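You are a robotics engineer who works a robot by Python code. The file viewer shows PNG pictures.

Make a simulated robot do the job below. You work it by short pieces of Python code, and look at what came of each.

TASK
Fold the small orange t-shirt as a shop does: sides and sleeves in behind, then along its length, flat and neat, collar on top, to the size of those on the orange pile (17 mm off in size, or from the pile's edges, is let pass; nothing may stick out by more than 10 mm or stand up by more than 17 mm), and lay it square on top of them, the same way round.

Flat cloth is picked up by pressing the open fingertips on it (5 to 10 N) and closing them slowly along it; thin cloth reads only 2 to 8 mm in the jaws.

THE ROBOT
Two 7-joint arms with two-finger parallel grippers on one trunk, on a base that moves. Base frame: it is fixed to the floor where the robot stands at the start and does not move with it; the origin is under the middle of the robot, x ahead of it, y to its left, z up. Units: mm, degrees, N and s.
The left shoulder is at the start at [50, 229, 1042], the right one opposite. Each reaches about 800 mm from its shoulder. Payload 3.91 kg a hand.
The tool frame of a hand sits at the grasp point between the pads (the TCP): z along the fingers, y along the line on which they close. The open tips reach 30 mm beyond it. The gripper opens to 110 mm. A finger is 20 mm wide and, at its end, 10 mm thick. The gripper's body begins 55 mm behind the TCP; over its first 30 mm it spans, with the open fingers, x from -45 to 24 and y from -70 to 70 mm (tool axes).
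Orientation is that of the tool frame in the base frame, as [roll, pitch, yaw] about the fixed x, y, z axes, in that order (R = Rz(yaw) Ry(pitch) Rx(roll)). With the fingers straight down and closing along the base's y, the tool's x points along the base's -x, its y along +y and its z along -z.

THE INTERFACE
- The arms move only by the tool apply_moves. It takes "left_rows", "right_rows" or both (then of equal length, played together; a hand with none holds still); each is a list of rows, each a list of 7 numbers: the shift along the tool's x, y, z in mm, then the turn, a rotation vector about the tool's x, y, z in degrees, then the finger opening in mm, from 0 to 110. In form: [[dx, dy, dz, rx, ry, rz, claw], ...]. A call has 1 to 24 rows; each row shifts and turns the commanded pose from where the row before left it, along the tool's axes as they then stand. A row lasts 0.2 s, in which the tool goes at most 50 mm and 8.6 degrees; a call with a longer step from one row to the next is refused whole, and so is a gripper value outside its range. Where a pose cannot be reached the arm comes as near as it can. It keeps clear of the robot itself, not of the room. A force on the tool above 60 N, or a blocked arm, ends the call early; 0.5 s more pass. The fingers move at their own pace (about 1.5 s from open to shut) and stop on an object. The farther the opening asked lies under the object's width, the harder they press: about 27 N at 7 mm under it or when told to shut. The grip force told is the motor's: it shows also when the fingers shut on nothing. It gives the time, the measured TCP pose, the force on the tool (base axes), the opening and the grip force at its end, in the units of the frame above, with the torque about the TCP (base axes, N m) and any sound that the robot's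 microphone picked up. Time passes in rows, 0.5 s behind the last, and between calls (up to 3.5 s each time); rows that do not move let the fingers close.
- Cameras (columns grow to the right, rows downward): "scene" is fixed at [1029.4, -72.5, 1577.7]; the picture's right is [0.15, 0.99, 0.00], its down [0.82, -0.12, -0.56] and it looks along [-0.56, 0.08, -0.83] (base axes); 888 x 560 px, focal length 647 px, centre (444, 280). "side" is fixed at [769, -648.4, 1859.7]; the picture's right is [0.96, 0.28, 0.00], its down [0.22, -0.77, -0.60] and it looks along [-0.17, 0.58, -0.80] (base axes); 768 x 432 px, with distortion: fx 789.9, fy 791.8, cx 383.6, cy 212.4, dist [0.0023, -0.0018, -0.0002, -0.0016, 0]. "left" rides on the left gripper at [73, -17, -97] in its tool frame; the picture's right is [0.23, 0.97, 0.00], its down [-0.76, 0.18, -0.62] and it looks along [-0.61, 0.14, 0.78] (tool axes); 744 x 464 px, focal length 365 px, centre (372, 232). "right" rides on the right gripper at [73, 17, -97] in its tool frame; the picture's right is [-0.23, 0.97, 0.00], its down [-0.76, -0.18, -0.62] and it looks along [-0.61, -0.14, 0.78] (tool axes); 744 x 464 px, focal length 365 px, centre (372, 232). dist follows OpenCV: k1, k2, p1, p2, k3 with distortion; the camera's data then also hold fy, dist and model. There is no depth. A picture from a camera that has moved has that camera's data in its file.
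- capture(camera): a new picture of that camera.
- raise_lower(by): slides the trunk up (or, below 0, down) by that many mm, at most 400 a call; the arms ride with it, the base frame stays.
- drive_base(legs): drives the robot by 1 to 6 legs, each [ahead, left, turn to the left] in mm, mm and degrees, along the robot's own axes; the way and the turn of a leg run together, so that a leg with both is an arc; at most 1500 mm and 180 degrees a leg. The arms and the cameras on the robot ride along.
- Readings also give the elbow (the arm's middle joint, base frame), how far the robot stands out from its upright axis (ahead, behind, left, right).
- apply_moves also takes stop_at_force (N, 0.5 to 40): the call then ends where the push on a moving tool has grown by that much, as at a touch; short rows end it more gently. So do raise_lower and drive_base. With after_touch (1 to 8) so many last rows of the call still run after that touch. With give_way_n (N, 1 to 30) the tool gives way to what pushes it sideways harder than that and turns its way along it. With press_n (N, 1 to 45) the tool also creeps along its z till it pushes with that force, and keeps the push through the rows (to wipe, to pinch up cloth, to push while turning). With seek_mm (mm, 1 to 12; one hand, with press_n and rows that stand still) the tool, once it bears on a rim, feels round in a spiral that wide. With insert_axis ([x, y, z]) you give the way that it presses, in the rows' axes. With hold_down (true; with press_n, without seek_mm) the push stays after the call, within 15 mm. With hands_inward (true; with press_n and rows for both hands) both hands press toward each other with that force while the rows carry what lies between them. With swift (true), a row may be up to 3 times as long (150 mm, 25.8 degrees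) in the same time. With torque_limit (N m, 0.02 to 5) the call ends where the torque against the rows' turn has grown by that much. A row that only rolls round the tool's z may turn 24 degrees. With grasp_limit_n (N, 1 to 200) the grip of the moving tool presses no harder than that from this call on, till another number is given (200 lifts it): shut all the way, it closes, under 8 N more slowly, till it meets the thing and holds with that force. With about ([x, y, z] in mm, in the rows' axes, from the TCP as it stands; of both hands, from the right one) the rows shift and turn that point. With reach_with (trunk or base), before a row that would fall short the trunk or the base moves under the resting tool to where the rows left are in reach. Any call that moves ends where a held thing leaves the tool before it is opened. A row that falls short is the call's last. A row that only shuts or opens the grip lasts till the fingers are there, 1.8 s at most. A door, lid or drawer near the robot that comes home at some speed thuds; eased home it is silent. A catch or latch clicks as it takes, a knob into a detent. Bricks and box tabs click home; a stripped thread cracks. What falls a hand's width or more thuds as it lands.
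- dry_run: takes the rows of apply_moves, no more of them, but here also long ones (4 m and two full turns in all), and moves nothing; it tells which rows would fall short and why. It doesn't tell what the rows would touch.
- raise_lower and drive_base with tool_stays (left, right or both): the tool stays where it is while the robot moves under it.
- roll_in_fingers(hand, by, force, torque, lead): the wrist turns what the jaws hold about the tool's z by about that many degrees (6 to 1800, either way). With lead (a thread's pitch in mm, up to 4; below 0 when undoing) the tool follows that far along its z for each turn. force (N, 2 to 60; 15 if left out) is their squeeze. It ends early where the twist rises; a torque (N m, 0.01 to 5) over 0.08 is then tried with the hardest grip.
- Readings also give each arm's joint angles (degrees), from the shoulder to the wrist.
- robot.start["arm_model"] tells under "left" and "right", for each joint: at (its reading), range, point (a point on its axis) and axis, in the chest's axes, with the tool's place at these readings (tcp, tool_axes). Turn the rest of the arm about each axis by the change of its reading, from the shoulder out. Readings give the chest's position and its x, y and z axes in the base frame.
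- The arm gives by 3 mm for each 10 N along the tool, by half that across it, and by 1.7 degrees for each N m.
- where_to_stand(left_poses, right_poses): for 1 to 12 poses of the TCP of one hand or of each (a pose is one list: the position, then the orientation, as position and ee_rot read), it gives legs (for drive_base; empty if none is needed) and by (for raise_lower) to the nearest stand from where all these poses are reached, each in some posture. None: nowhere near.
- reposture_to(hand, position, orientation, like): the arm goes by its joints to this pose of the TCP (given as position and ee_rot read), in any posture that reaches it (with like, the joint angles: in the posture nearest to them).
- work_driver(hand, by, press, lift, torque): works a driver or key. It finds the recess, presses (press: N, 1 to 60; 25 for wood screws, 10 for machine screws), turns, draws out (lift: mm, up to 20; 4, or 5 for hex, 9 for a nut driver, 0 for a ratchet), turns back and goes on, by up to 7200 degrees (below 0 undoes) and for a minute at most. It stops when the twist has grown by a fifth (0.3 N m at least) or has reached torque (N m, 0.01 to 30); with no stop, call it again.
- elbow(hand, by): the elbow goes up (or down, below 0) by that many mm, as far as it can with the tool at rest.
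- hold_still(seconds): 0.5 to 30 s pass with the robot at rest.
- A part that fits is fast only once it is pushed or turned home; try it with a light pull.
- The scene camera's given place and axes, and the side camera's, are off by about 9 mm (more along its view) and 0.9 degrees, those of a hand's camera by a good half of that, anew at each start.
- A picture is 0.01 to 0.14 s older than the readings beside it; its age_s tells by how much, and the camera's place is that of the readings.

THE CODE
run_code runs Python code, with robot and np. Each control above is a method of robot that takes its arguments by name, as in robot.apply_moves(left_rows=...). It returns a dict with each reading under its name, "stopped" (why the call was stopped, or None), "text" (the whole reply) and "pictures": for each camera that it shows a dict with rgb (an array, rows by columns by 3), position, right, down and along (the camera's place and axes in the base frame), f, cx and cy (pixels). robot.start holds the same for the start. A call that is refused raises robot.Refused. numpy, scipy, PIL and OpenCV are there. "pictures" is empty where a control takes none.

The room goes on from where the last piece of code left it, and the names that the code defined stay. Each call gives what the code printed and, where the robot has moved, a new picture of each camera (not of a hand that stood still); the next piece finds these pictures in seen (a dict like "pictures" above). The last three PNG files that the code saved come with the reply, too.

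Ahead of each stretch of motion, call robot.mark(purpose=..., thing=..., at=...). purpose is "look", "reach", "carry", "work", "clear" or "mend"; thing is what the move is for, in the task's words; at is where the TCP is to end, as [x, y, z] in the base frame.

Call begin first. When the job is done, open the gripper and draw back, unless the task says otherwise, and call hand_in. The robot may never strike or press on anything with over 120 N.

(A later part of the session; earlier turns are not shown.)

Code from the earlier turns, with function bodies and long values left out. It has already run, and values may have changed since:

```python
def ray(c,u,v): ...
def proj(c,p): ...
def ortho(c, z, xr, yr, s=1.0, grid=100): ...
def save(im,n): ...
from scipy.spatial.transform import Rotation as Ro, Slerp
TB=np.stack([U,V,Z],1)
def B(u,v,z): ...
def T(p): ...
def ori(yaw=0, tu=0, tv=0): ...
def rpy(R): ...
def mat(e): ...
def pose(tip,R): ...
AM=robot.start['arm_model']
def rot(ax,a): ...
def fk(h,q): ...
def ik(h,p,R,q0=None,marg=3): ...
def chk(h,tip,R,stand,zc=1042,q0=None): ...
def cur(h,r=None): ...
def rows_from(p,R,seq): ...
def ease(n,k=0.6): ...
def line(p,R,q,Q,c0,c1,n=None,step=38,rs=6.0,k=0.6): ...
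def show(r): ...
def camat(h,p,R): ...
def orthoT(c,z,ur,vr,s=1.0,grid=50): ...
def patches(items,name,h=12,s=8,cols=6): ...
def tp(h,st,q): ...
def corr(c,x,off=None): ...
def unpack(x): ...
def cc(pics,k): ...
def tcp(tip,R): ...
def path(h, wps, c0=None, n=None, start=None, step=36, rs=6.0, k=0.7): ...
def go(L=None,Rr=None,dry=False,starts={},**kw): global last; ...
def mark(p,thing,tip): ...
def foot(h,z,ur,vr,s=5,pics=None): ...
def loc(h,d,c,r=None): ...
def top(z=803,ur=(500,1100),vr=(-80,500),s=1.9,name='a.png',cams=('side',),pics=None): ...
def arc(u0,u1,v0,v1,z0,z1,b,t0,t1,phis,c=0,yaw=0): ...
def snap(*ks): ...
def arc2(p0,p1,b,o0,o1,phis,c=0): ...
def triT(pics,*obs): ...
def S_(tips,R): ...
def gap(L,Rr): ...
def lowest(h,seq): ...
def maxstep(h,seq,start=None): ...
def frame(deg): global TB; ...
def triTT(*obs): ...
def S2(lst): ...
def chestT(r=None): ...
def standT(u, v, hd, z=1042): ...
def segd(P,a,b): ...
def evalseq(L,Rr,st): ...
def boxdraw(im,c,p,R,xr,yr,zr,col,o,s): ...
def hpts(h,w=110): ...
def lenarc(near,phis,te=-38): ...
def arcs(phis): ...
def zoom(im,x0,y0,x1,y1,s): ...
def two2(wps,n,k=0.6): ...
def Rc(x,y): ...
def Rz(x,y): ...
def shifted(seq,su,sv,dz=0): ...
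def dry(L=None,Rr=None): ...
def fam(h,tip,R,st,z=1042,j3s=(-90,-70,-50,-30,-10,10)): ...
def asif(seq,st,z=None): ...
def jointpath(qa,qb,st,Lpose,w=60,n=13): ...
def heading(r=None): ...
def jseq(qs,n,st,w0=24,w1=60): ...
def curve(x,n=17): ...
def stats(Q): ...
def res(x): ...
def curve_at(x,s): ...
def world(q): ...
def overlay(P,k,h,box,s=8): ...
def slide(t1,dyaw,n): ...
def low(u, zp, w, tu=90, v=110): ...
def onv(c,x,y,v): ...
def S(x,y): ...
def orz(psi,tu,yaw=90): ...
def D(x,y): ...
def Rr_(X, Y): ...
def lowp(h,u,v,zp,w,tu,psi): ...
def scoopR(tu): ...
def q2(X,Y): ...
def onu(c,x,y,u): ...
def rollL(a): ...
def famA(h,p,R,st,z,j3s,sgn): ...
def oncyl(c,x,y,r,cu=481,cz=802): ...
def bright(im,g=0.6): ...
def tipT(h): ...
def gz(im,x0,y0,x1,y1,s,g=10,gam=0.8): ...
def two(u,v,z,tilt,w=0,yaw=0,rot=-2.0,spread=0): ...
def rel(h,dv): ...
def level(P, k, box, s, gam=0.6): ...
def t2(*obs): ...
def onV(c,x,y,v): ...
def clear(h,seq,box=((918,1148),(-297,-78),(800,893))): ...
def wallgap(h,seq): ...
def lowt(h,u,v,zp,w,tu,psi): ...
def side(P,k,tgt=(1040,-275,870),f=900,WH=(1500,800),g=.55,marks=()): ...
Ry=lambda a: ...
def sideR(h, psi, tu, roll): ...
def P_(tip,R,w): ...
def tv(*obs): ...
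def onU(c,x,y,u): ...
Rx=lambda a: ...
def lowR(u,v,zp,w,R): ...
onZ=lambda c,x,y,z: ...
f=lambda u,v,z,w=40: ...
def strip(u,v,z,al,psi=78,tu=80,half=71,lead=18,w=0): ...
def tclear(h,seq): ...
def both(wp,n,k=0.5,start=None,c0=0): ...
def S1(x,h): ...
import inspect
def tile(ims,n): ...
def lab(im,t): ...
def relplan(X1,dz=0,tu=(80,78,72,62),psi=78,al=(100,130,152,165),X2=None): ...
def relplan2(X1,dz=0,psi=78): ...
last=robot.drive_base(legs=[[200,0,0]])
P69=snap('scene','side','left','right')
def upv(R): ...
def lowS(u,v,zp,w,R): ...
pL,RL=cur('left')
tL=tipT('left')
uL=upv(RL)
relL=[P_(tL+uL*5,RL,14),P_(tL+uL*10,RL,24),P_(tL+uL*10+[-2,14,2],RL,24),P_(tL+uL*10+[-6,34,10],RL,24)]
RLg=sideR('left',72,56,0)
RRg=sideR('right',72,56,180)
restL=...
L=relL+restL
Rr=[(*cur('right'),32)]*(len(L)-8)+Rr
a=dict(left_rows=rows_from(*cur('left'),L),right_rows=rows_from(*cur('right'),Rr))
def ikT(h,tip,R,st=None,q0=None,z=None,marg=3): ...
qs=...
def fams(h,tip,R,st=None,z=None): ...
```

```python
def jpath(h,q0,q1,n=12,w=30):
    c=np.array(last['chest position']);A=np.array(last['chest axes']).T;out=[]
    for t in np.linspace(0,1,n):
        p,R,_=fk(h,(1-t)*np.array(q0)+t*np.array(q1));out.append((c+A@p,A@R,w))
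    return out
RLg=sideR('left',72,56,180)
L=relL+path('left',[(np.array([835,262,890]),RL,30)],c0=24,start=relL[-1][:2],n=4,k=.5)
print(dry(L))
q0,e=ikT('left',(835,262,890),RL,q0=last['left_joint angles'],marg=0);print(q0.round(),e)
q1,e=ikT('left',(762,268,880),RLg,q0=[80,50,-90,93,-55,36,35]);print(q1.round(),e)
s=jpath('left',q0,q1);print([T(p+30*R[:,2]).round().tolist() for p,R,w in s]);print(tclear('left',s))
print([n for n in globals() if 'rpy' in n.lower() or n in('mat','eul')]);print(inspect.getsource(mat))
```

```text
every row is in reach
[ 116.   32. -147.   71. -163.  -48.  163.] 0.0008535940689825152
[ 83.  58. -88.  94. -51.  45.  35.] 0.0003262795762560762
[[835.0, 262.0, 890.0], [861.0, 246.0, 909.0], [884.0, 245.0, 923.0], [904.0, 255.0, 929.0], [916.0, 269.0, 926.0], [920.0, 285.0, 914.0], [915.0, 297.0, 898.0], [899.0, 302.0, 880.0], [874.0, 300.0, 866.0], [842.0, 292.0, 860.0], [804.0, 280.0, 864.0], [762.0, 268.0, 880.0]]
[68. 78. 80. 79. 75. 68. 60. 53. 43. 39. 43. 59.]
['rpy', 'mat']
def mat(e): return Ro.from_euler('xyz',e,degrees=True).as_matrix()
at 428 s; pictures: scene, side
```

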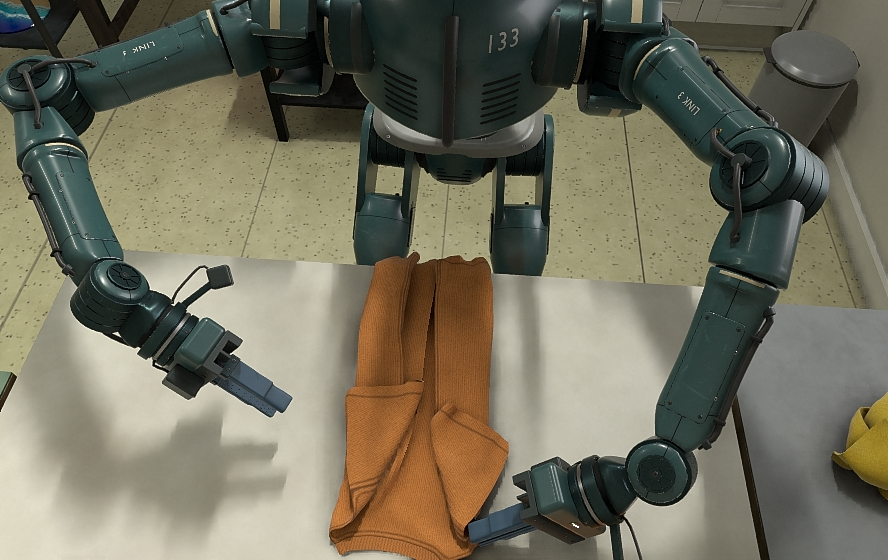

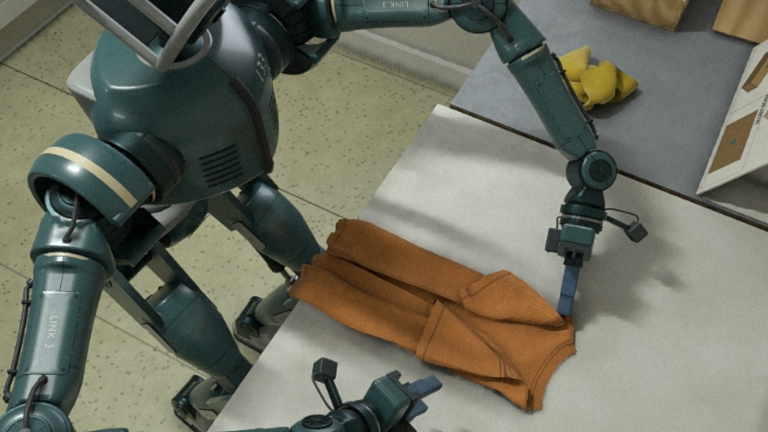

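```python
def repo(h,tip,R,like):
    global last
    last=robot.reposture_to(hand=h,position=[float(x) for x in tcp(np.array(tip,float),R)],orientation=[float(x) for x in Ro.from_matrix(R).as_euler('xyz',degrees=True)],like=[float(x) for x in like]);show(last)
mark('clear','small orange t-shirt',(835,262,890))
go(L)
mark('reach','sleeves of the small orange t-shirt',(757,250,830))
repo('left',(762,268,880),RLg,q1)
L=path('left',[lowS(760,252,816,32,RLg)],n=7,k=.9)
Rr=path('right',[lowS(708,-14,816,32,RRg)],n=7,k=.9)
print(tclear('left',L),tclear('right',Rr))
go(L,Rr)
P70=snap('scene','side','left','right')
save(gz(P70['right']['rgb'],200,0,560,260,4),'a.png');save(gz(P70['left']['rgb'],200,0,560,260,4),'b.png')
```

```text
t 430.4 stopped None
left tip [834.8 262.  890.6] z [ 0.23 -0.8  -0.56] y [ 0.02 -0.57  0.82] F [-1.1 -0.3 -0.3] w 28.3 g 0.0 q [116.2, 31.9, -147.8, 71.0, -161.5, -47.7, 162.3]
right tip [739.3 -44.6 865. ] z [ 0.28  0.78 -0.56] y [0.19 0.52 0.83] F [-0.2 -0.2  0.2] w 32.7 g 0.0 q [84.8, 62.4, -93.0, 98.2, 131.9, -41.7, 31.6]
chest [ 218.4  125.  1041.6]
  > left joints allow a turn about the tool's z of: [330.0, -10.0]
t 433.6 stopped None
left tip [761.4 267.9 879.6] z [ 0.26 -0.79 -0.56] y [ 0.17 -0.53  0.83] F [-1.  -0.3 -0.3] w 28.3 g 0.1 q [83.0, 58.4, -87.6, 94.3, -50.8, 45.0, 35.0]
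right tip [739.4 -44.7 865.1] z [ 0.28  0.78 -0.56] y [0.19 0.52 0.83] F [-0.1 -0.   0. ] w 32.7 g 0.0 q [86.6, 62.3, -95.3, 98.2, 133.2, -41.1, 30.8]
chest [ 218.5  125.2 1041.2]
[56. 49. 39. 28. 18. 11.  8.] [41. 36. 29. 22. 15. 10.  8.]
t 435.4 stopped None
left tip [763.5 243.9 829.5] z [ 0.26 -0.79 -0.56] y [ 0.17 -0.54  0.83] F [-1.  -0.4 -0.1] w 31.5 g 0.1 q [78.1, 54.4, -89.2, 93.0, -53.3, 39.1, 33.4]
right tip [710.5  -5.5 829.4] z [ 0.26  0.79 -0.56] y [0.18 0.53 0.83] F [-0.7 -0.2  0.2] w 32.7 g 0.1 q [83.5, 60.7, -97.9, 104.6, 128.1, -33.3, 34.2]
chest [ 218.4  125.1 1041.2]
  > left joints allow a turn about the tool's z of: [210.0, -190.0]
  > right joints allow a turn about the tool's z of: [160.0, -210.0]
at 435 s; pictures: scene, right, left, side, a.png, b.png
```

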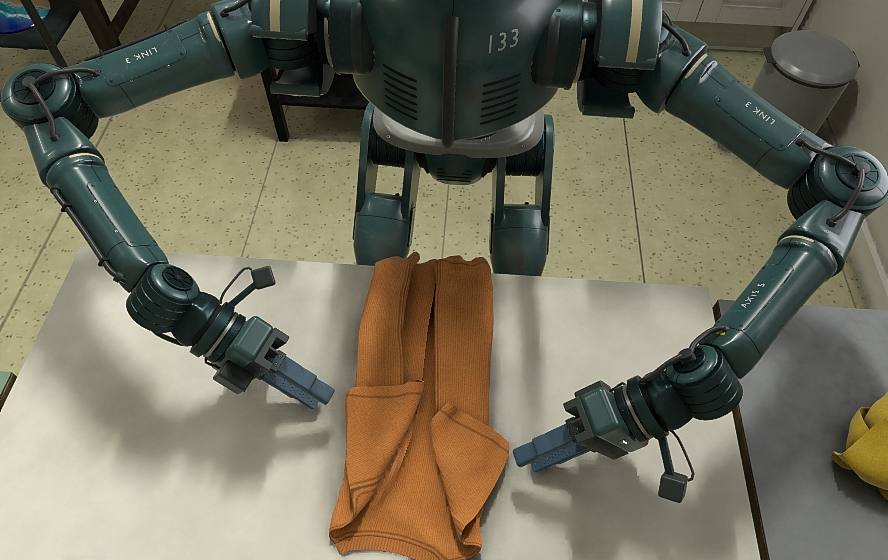

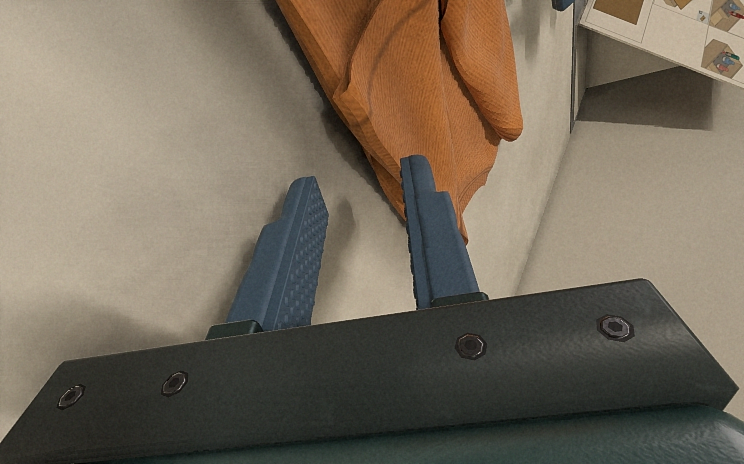

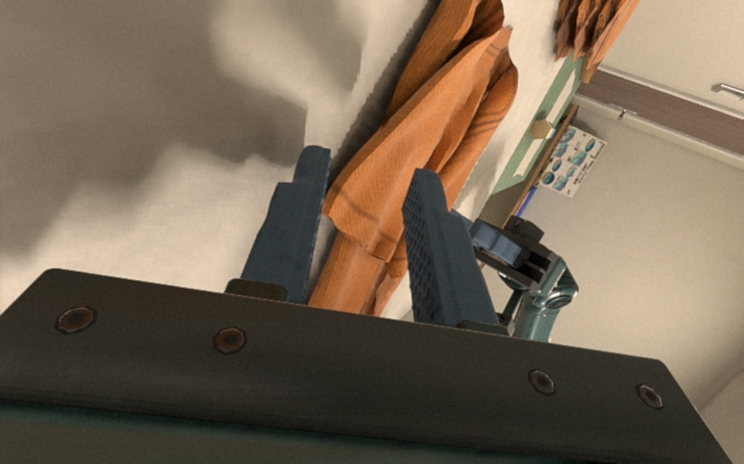

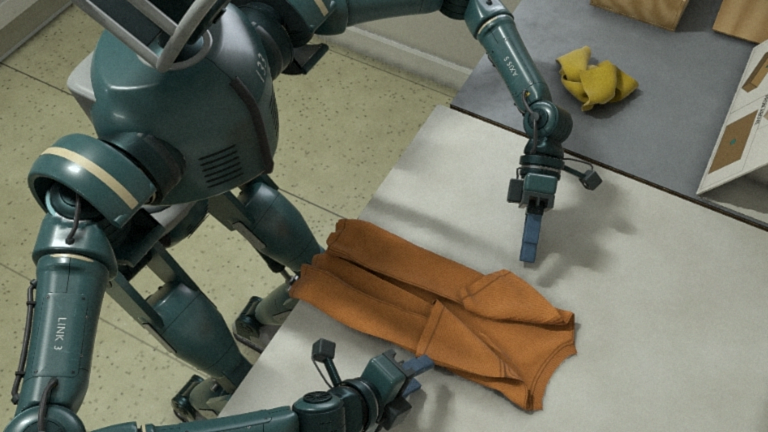

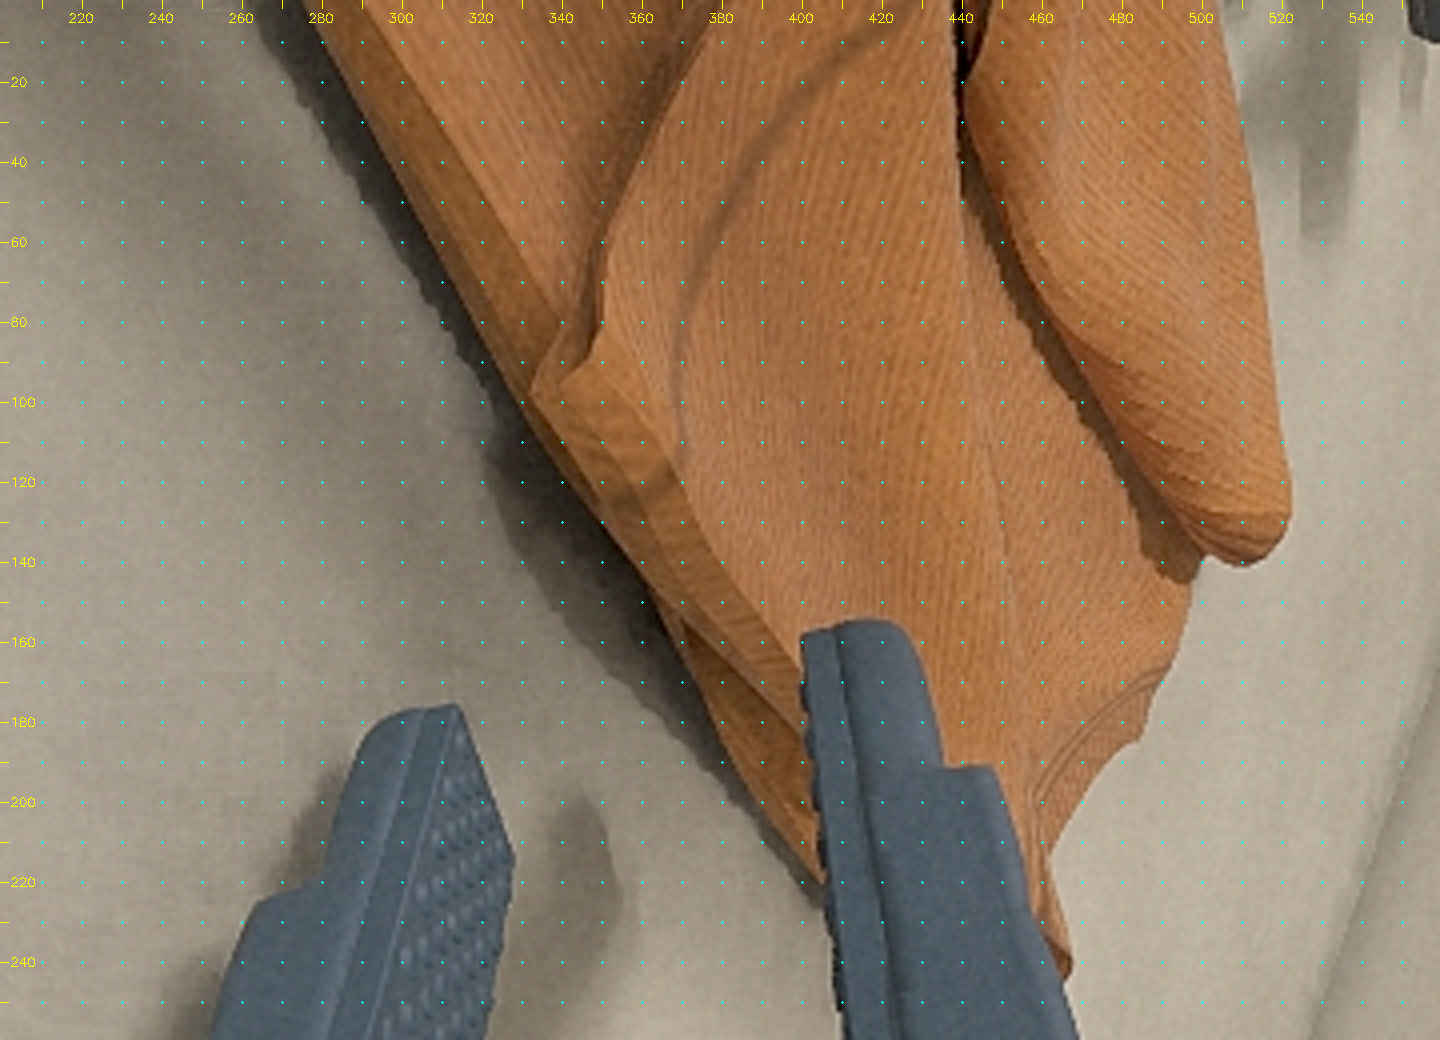

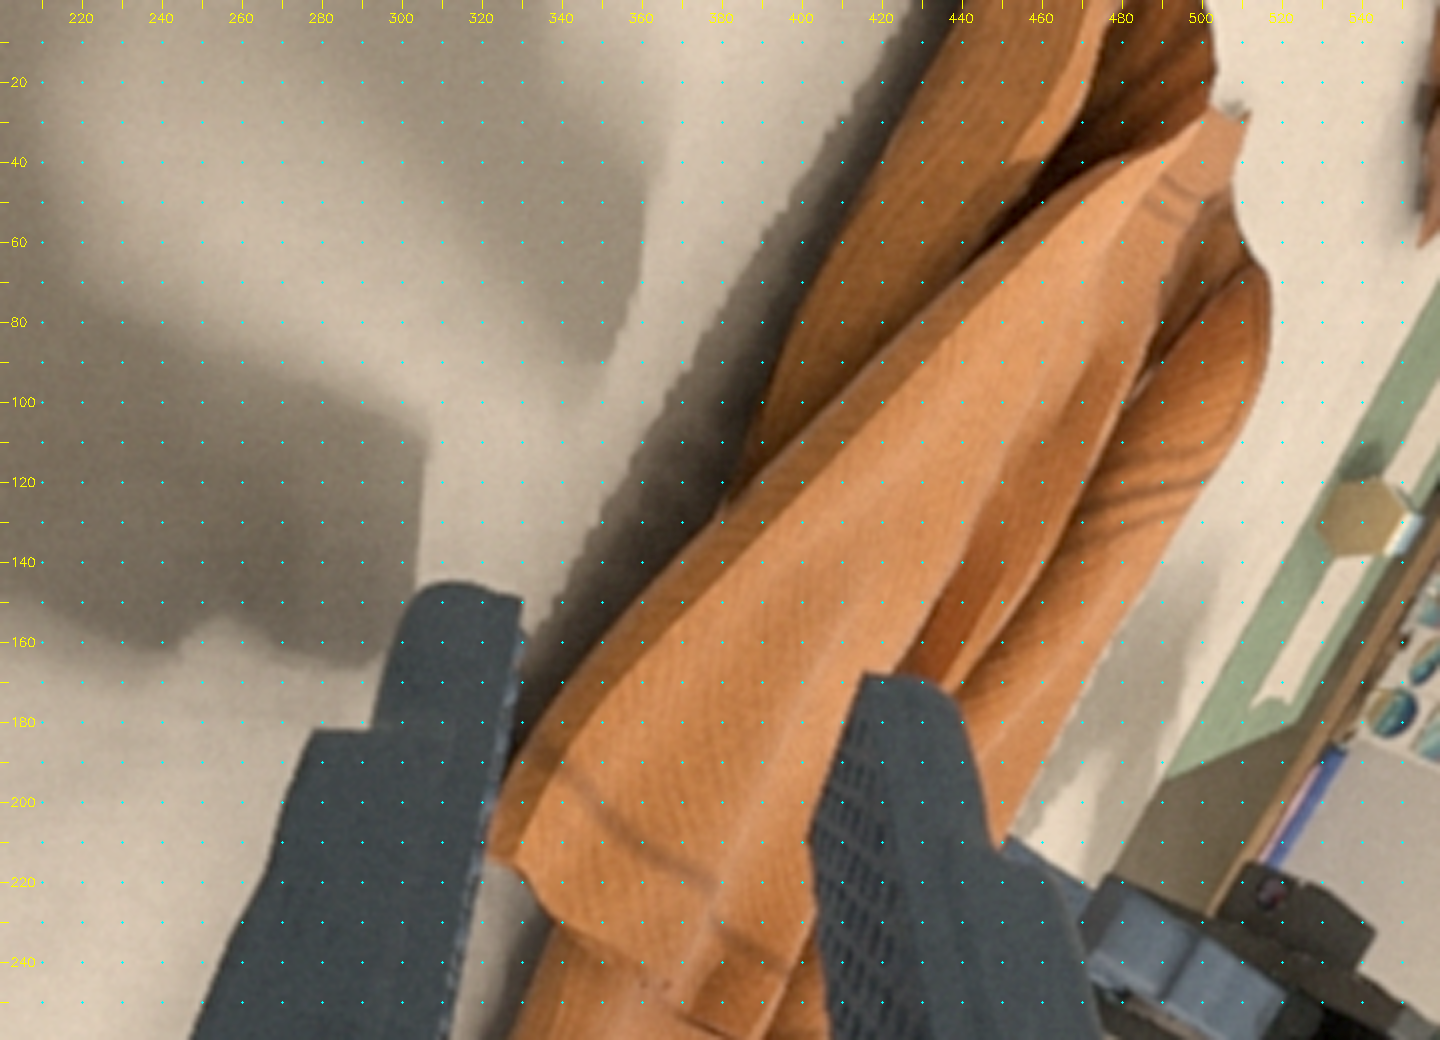

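```python
print(triT(P70,('scene',347,392),('right',333,98)),triT(P70,('scene',345.5,394.5),('right',352,124)))
print(triT(P70,('scene',508,443),('left',322,212)),triT(P70,('scene',507,451),('left',336,188)))
cs=cc(P70,'scene');cr=cc(P70,'right');cl=cc(P70,'left')
def edge_int(c1,xy,c2,poly):
    # point on the ray of c1 whose picture in c2 lies on the polyline
    o,d=ray(c1,*xy);best=None
    poly=np.array(poly,float);dense=np.vstack([np.linspace(poly[i],poly[i+1],60) for i in range(len(poly)-1)])
    for z in np.arange(780,900,.5):
        p=o+d*(z-o[2])/d[2];e=np.linalg.norm(dense-proj(c2,p)[0],axis=1).min()
        if best is None or e<best[0]: best=(e,T(p).round(1))
    return best[1],round(best[0],1)
for xy in[(345.5,400),(345.7,415),(346,435),(346.5,460)]: print('R',edge_int(cs,xy,cr,[(332,98),(350,125),(370,155),(400,182),(430,210)]))
for xy in[(507,452),(503,465),(497,477),(490,491),(480,507)]: print('L',edge_int(cs,xy,cl,[(322,212),(326,192),(345,167),(380,128),(420,88),(465,48),(500,30)]))
print('Rcrease',[onZ(cr,x,y,803) for x,y in[(280,5),(310,60),(365,150),(390,198)]])
print('Lcrease',[onZ(cl,x,y,806) for x,y in[(383,120),(400,70),(435,5),(335,240)]])
```

```text
(array([687.9,  19.7, 810.9]), [0.4, 0.4]) (array([696.3,  17.8, 818.2]), [2.9, 2.9])
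(array([735.3, 225.4, 806.2]), [1.4, 1.4]) (array([747.6, 223.9, 808.1]), [0.0, 0.0])
R (array([698.6,  19.8, 811. ]), np.float64(0.1))
R (array([717.7,  22.9, 809.5]), np.float64(0.3))
R (array([744.3,  27.8, 812.5]), np.float64(0.3))
R (array([776.7,  34.2, 818.5]), np.float64(0.3))
L (array([747.8, 224.2, 805.5]), np.float64(0.3))
L (array([765.3, 219.4, 809. ]), np.float64(0.3))
L (array([781.3, 212.4, 812.5]), np.float64(0.2))
L (array([799.6, 204.4, 817.5]), np.float64(0.4))
L (array([820.1, 193.3, 823.5]), np.float64(0.3))
Rcrease [array([653. ,  25.7, 803. ]), array([674.5,  25.3, 803. ]), array([727.4,  27.9, 803. ]), array([766.,  27., 803.])]
Lcrease [array([782.8, 200.5, 806. ]), array([806.5, 204. , 806. ]), array([837.5, 195.9, 806. ]), array([712., 199., 806.])]
at 435 s; pictures: none, as the robot has not moved
```

```python
L=path('left',[lowS(767,234,807.5,32,RLg),lowS(774,210,807.5,32,RLg)],n=7,k=.7)
Rr=path('right',[lowS(704,3,807.5,32,RRg),lowS(706,23,807.5,32,RRg)],n=7,k=.7)
go(L,Rr)
P71=snap('scene','side','left','right')
save(np.hstack([gz(P71['right']['rgb'],240,80,480,280,4),gz(P71['left']['rgb'],240,80,480,280,4)]),'a.png')
```

```text
t 437.2 stopped None
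left tip [776.  203.7 822.5] z [ 0.26 -0.79 -0.56] y [ 0.18 -0.53  0.83] F [-3.2  5.3  6. ] w 31.1 g 0.0 q [78.7, 47.9, -91.1, 90.3, -56.2, 35.6, 38.0]
right tip [708.8  31.7 820.4] z [ 0.25  0.79 -0.56] y [0.17 0.53 0.83] F [-0.5 -0.1  0.8] w 32.4 g 0.0 q [83.8, 55.7, -100.2, 105.3, 123.3, -28.6, 40.1]
chest [ 217.9  125.5 1041.5]
  > left joints allow a turn about the tool's z of: [220.0, -190.0]
  > right joints allow a turn about the tool's z of: [160.0, -220.0]
at 437 s; pictures: scene, right, left, side, a.png
```

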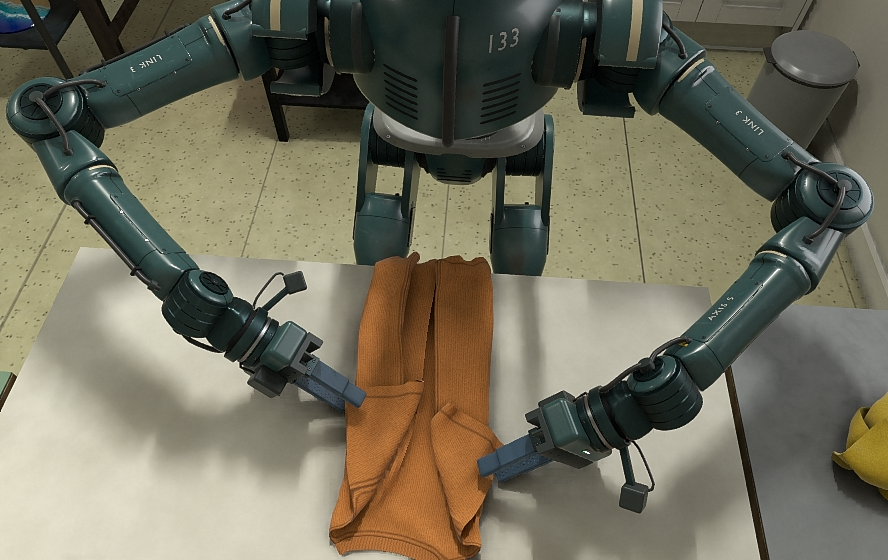

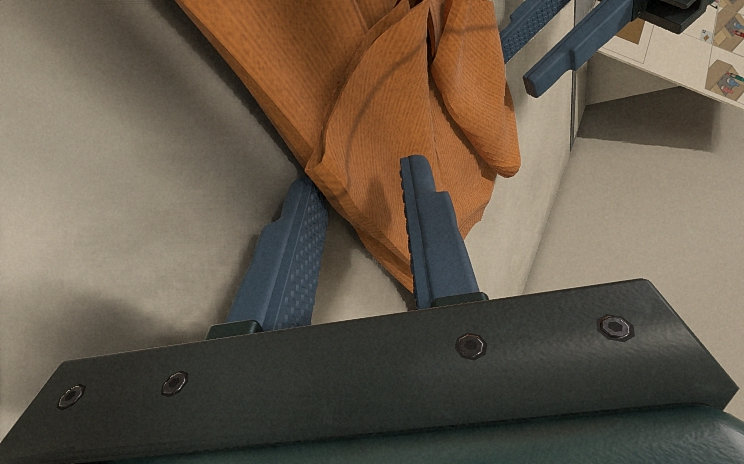

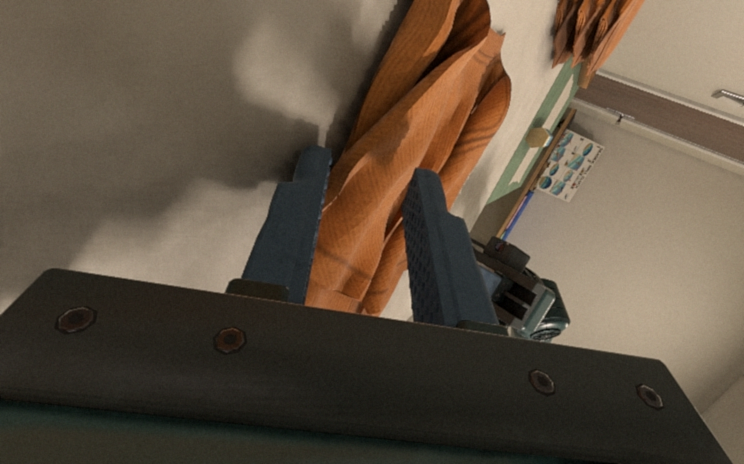

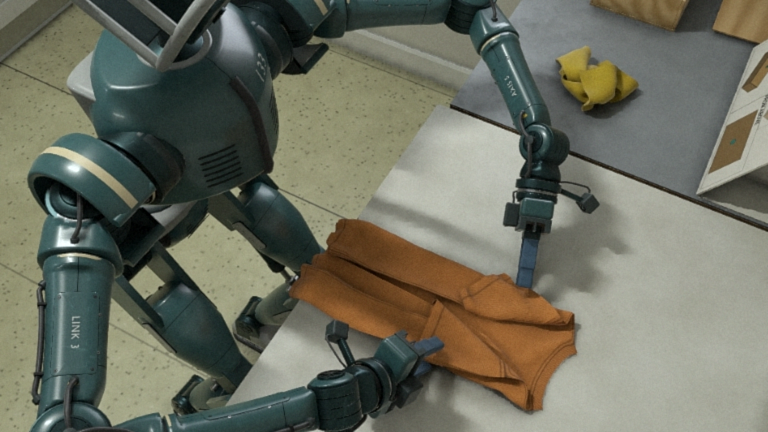

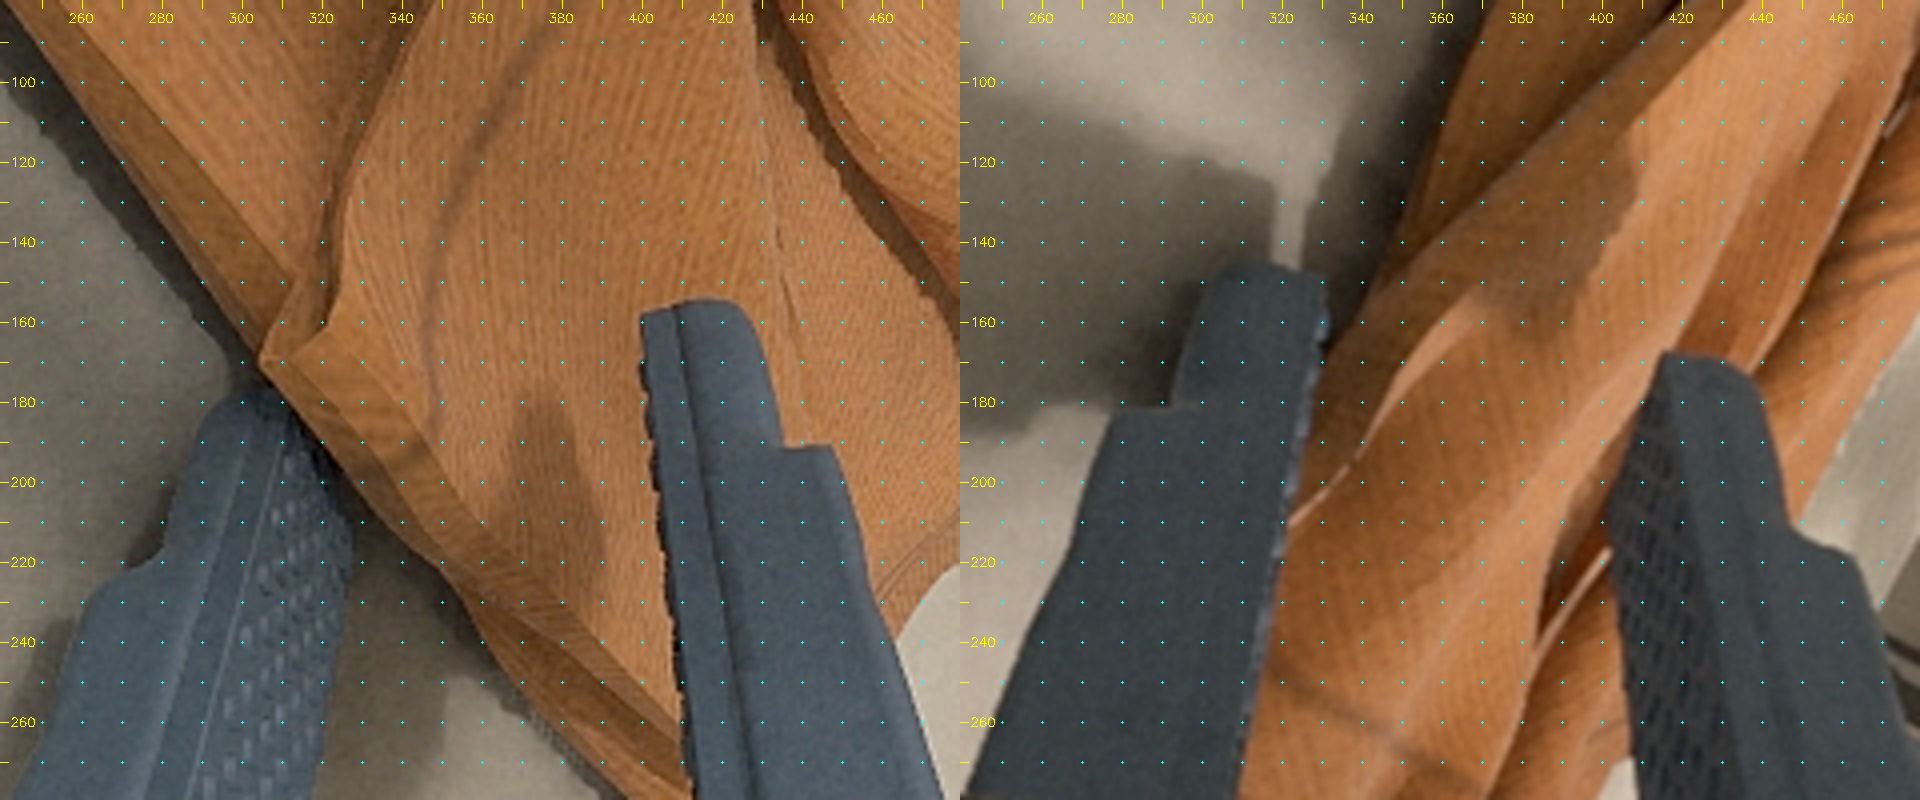

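```python
f=lambda u,v,z,w,R:P_(*lowS(u,v,z,w,R))
L=[f(774,208,811,27,RLg),f(775,205,813,19,RLg),f(775,203,815,11,RLg),f(776,201,817,3,RLg),f(776,201,818,0,RLg),f(776,201,818,0,RLg),f(776,201,818,0,RLg),f(776,203,826,0,RLg),f(776,207,838,0,RLg)]
Rr=[f(706,26,809.5,27,RRg),f(707,29,812.5,19,RRg),f(707,32,815,11,RRg),f(708,34,817,3,RRg),f(708,34,818,0,RRg),f(708,34,818,0,RRg),f(708,34,818,0,RRg),f(709,32,826,0,RRg),f(711,28,838,0,RRg)]
go(L,Rr)
P72=snap('scene','side','left','right')
save(np.hstack([gz(P72['right']['rgb'],240,60,480,260,4),gz(P72['left']['rgb'],240,60,480,260,4)]),'a.png')
```

```text
t 440.1 stopped None
left tip [776.1 205.1 836.5] z [ 0.25 -0.79 -0.56] y [ 0.17 -0.53  0.83] F [-1.3 -0.4 -0.3] w 3.7 g 17.0 q [79.6, 48.3, -90.2, 90.6, -55.8, 37.2, 37.8]
right tip [711.2  27.2 838. ] z [ 0.26  0.79 -0.56] y [0.17 0.53 0.83] F [-0.1 -0.1  0.2] w 2.5 g 15.8 q [85.4, 56.7, -99.4, 105.8, 123.5, -30.1, 40.9]
chest [ 218.7  125.4 1043.4]
  > left joints allow a turn about the tool's z of: [220.0, -190.0]
  > right joints allow a turn about the tool's z of: [160.0, -220.0]
at 440 s; pictures: scene, right, left, side, a.png
```

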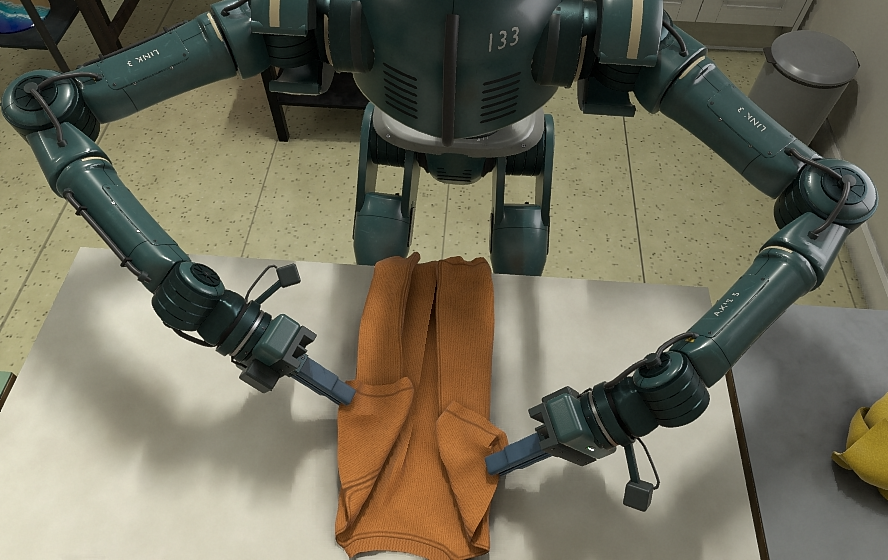

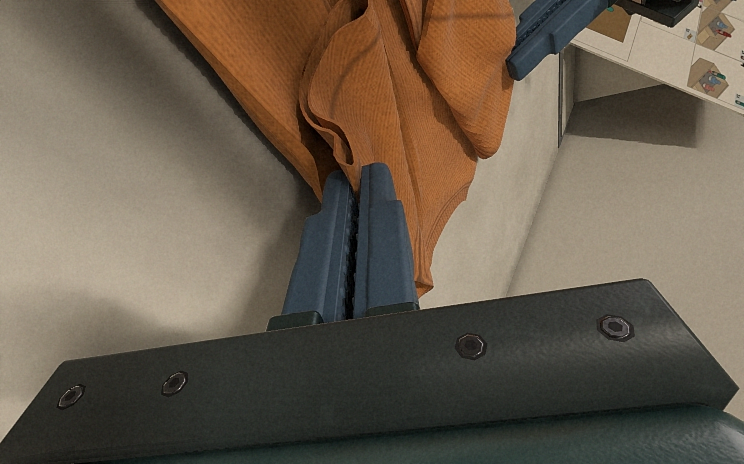

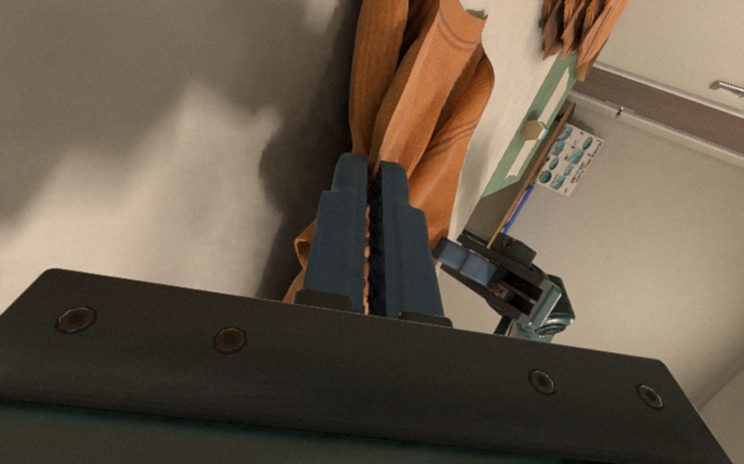

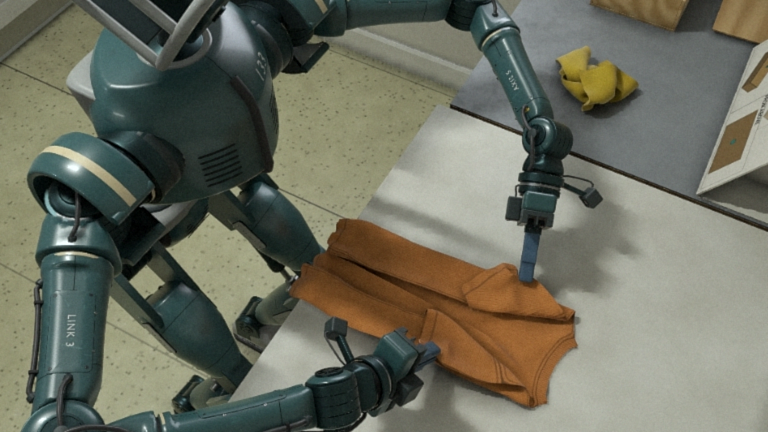

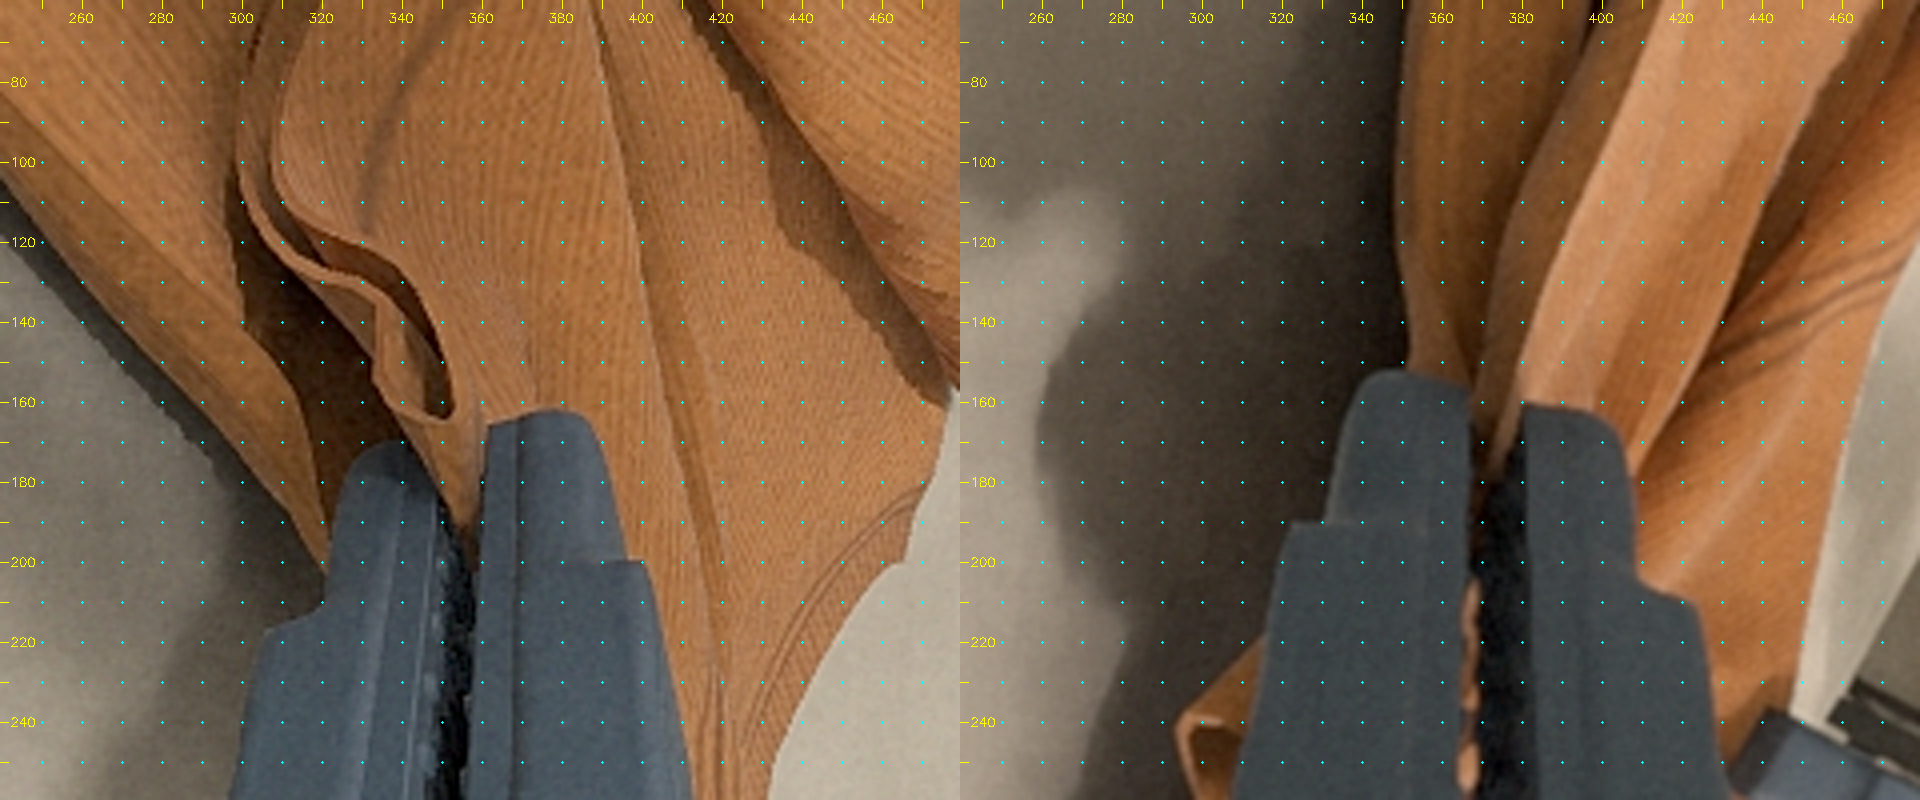

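```python
save(np.hstack([gz(P['scene']['rgb'],420,380,560,560,5) for P in(P71,P72)]),'a.png')
save(np.hstack([gz(P['right']['rgb'],400,0,620,200,4) for P in(P71,P72)]),'b.png')
save(np.hstack([gz(P['left']['rgb'],240,0,520,330,3,gam=.5) for P in(P71,P72)]),'c.png')
```

```text
at 440 s; pictures: a.png, b.png, c.png
```

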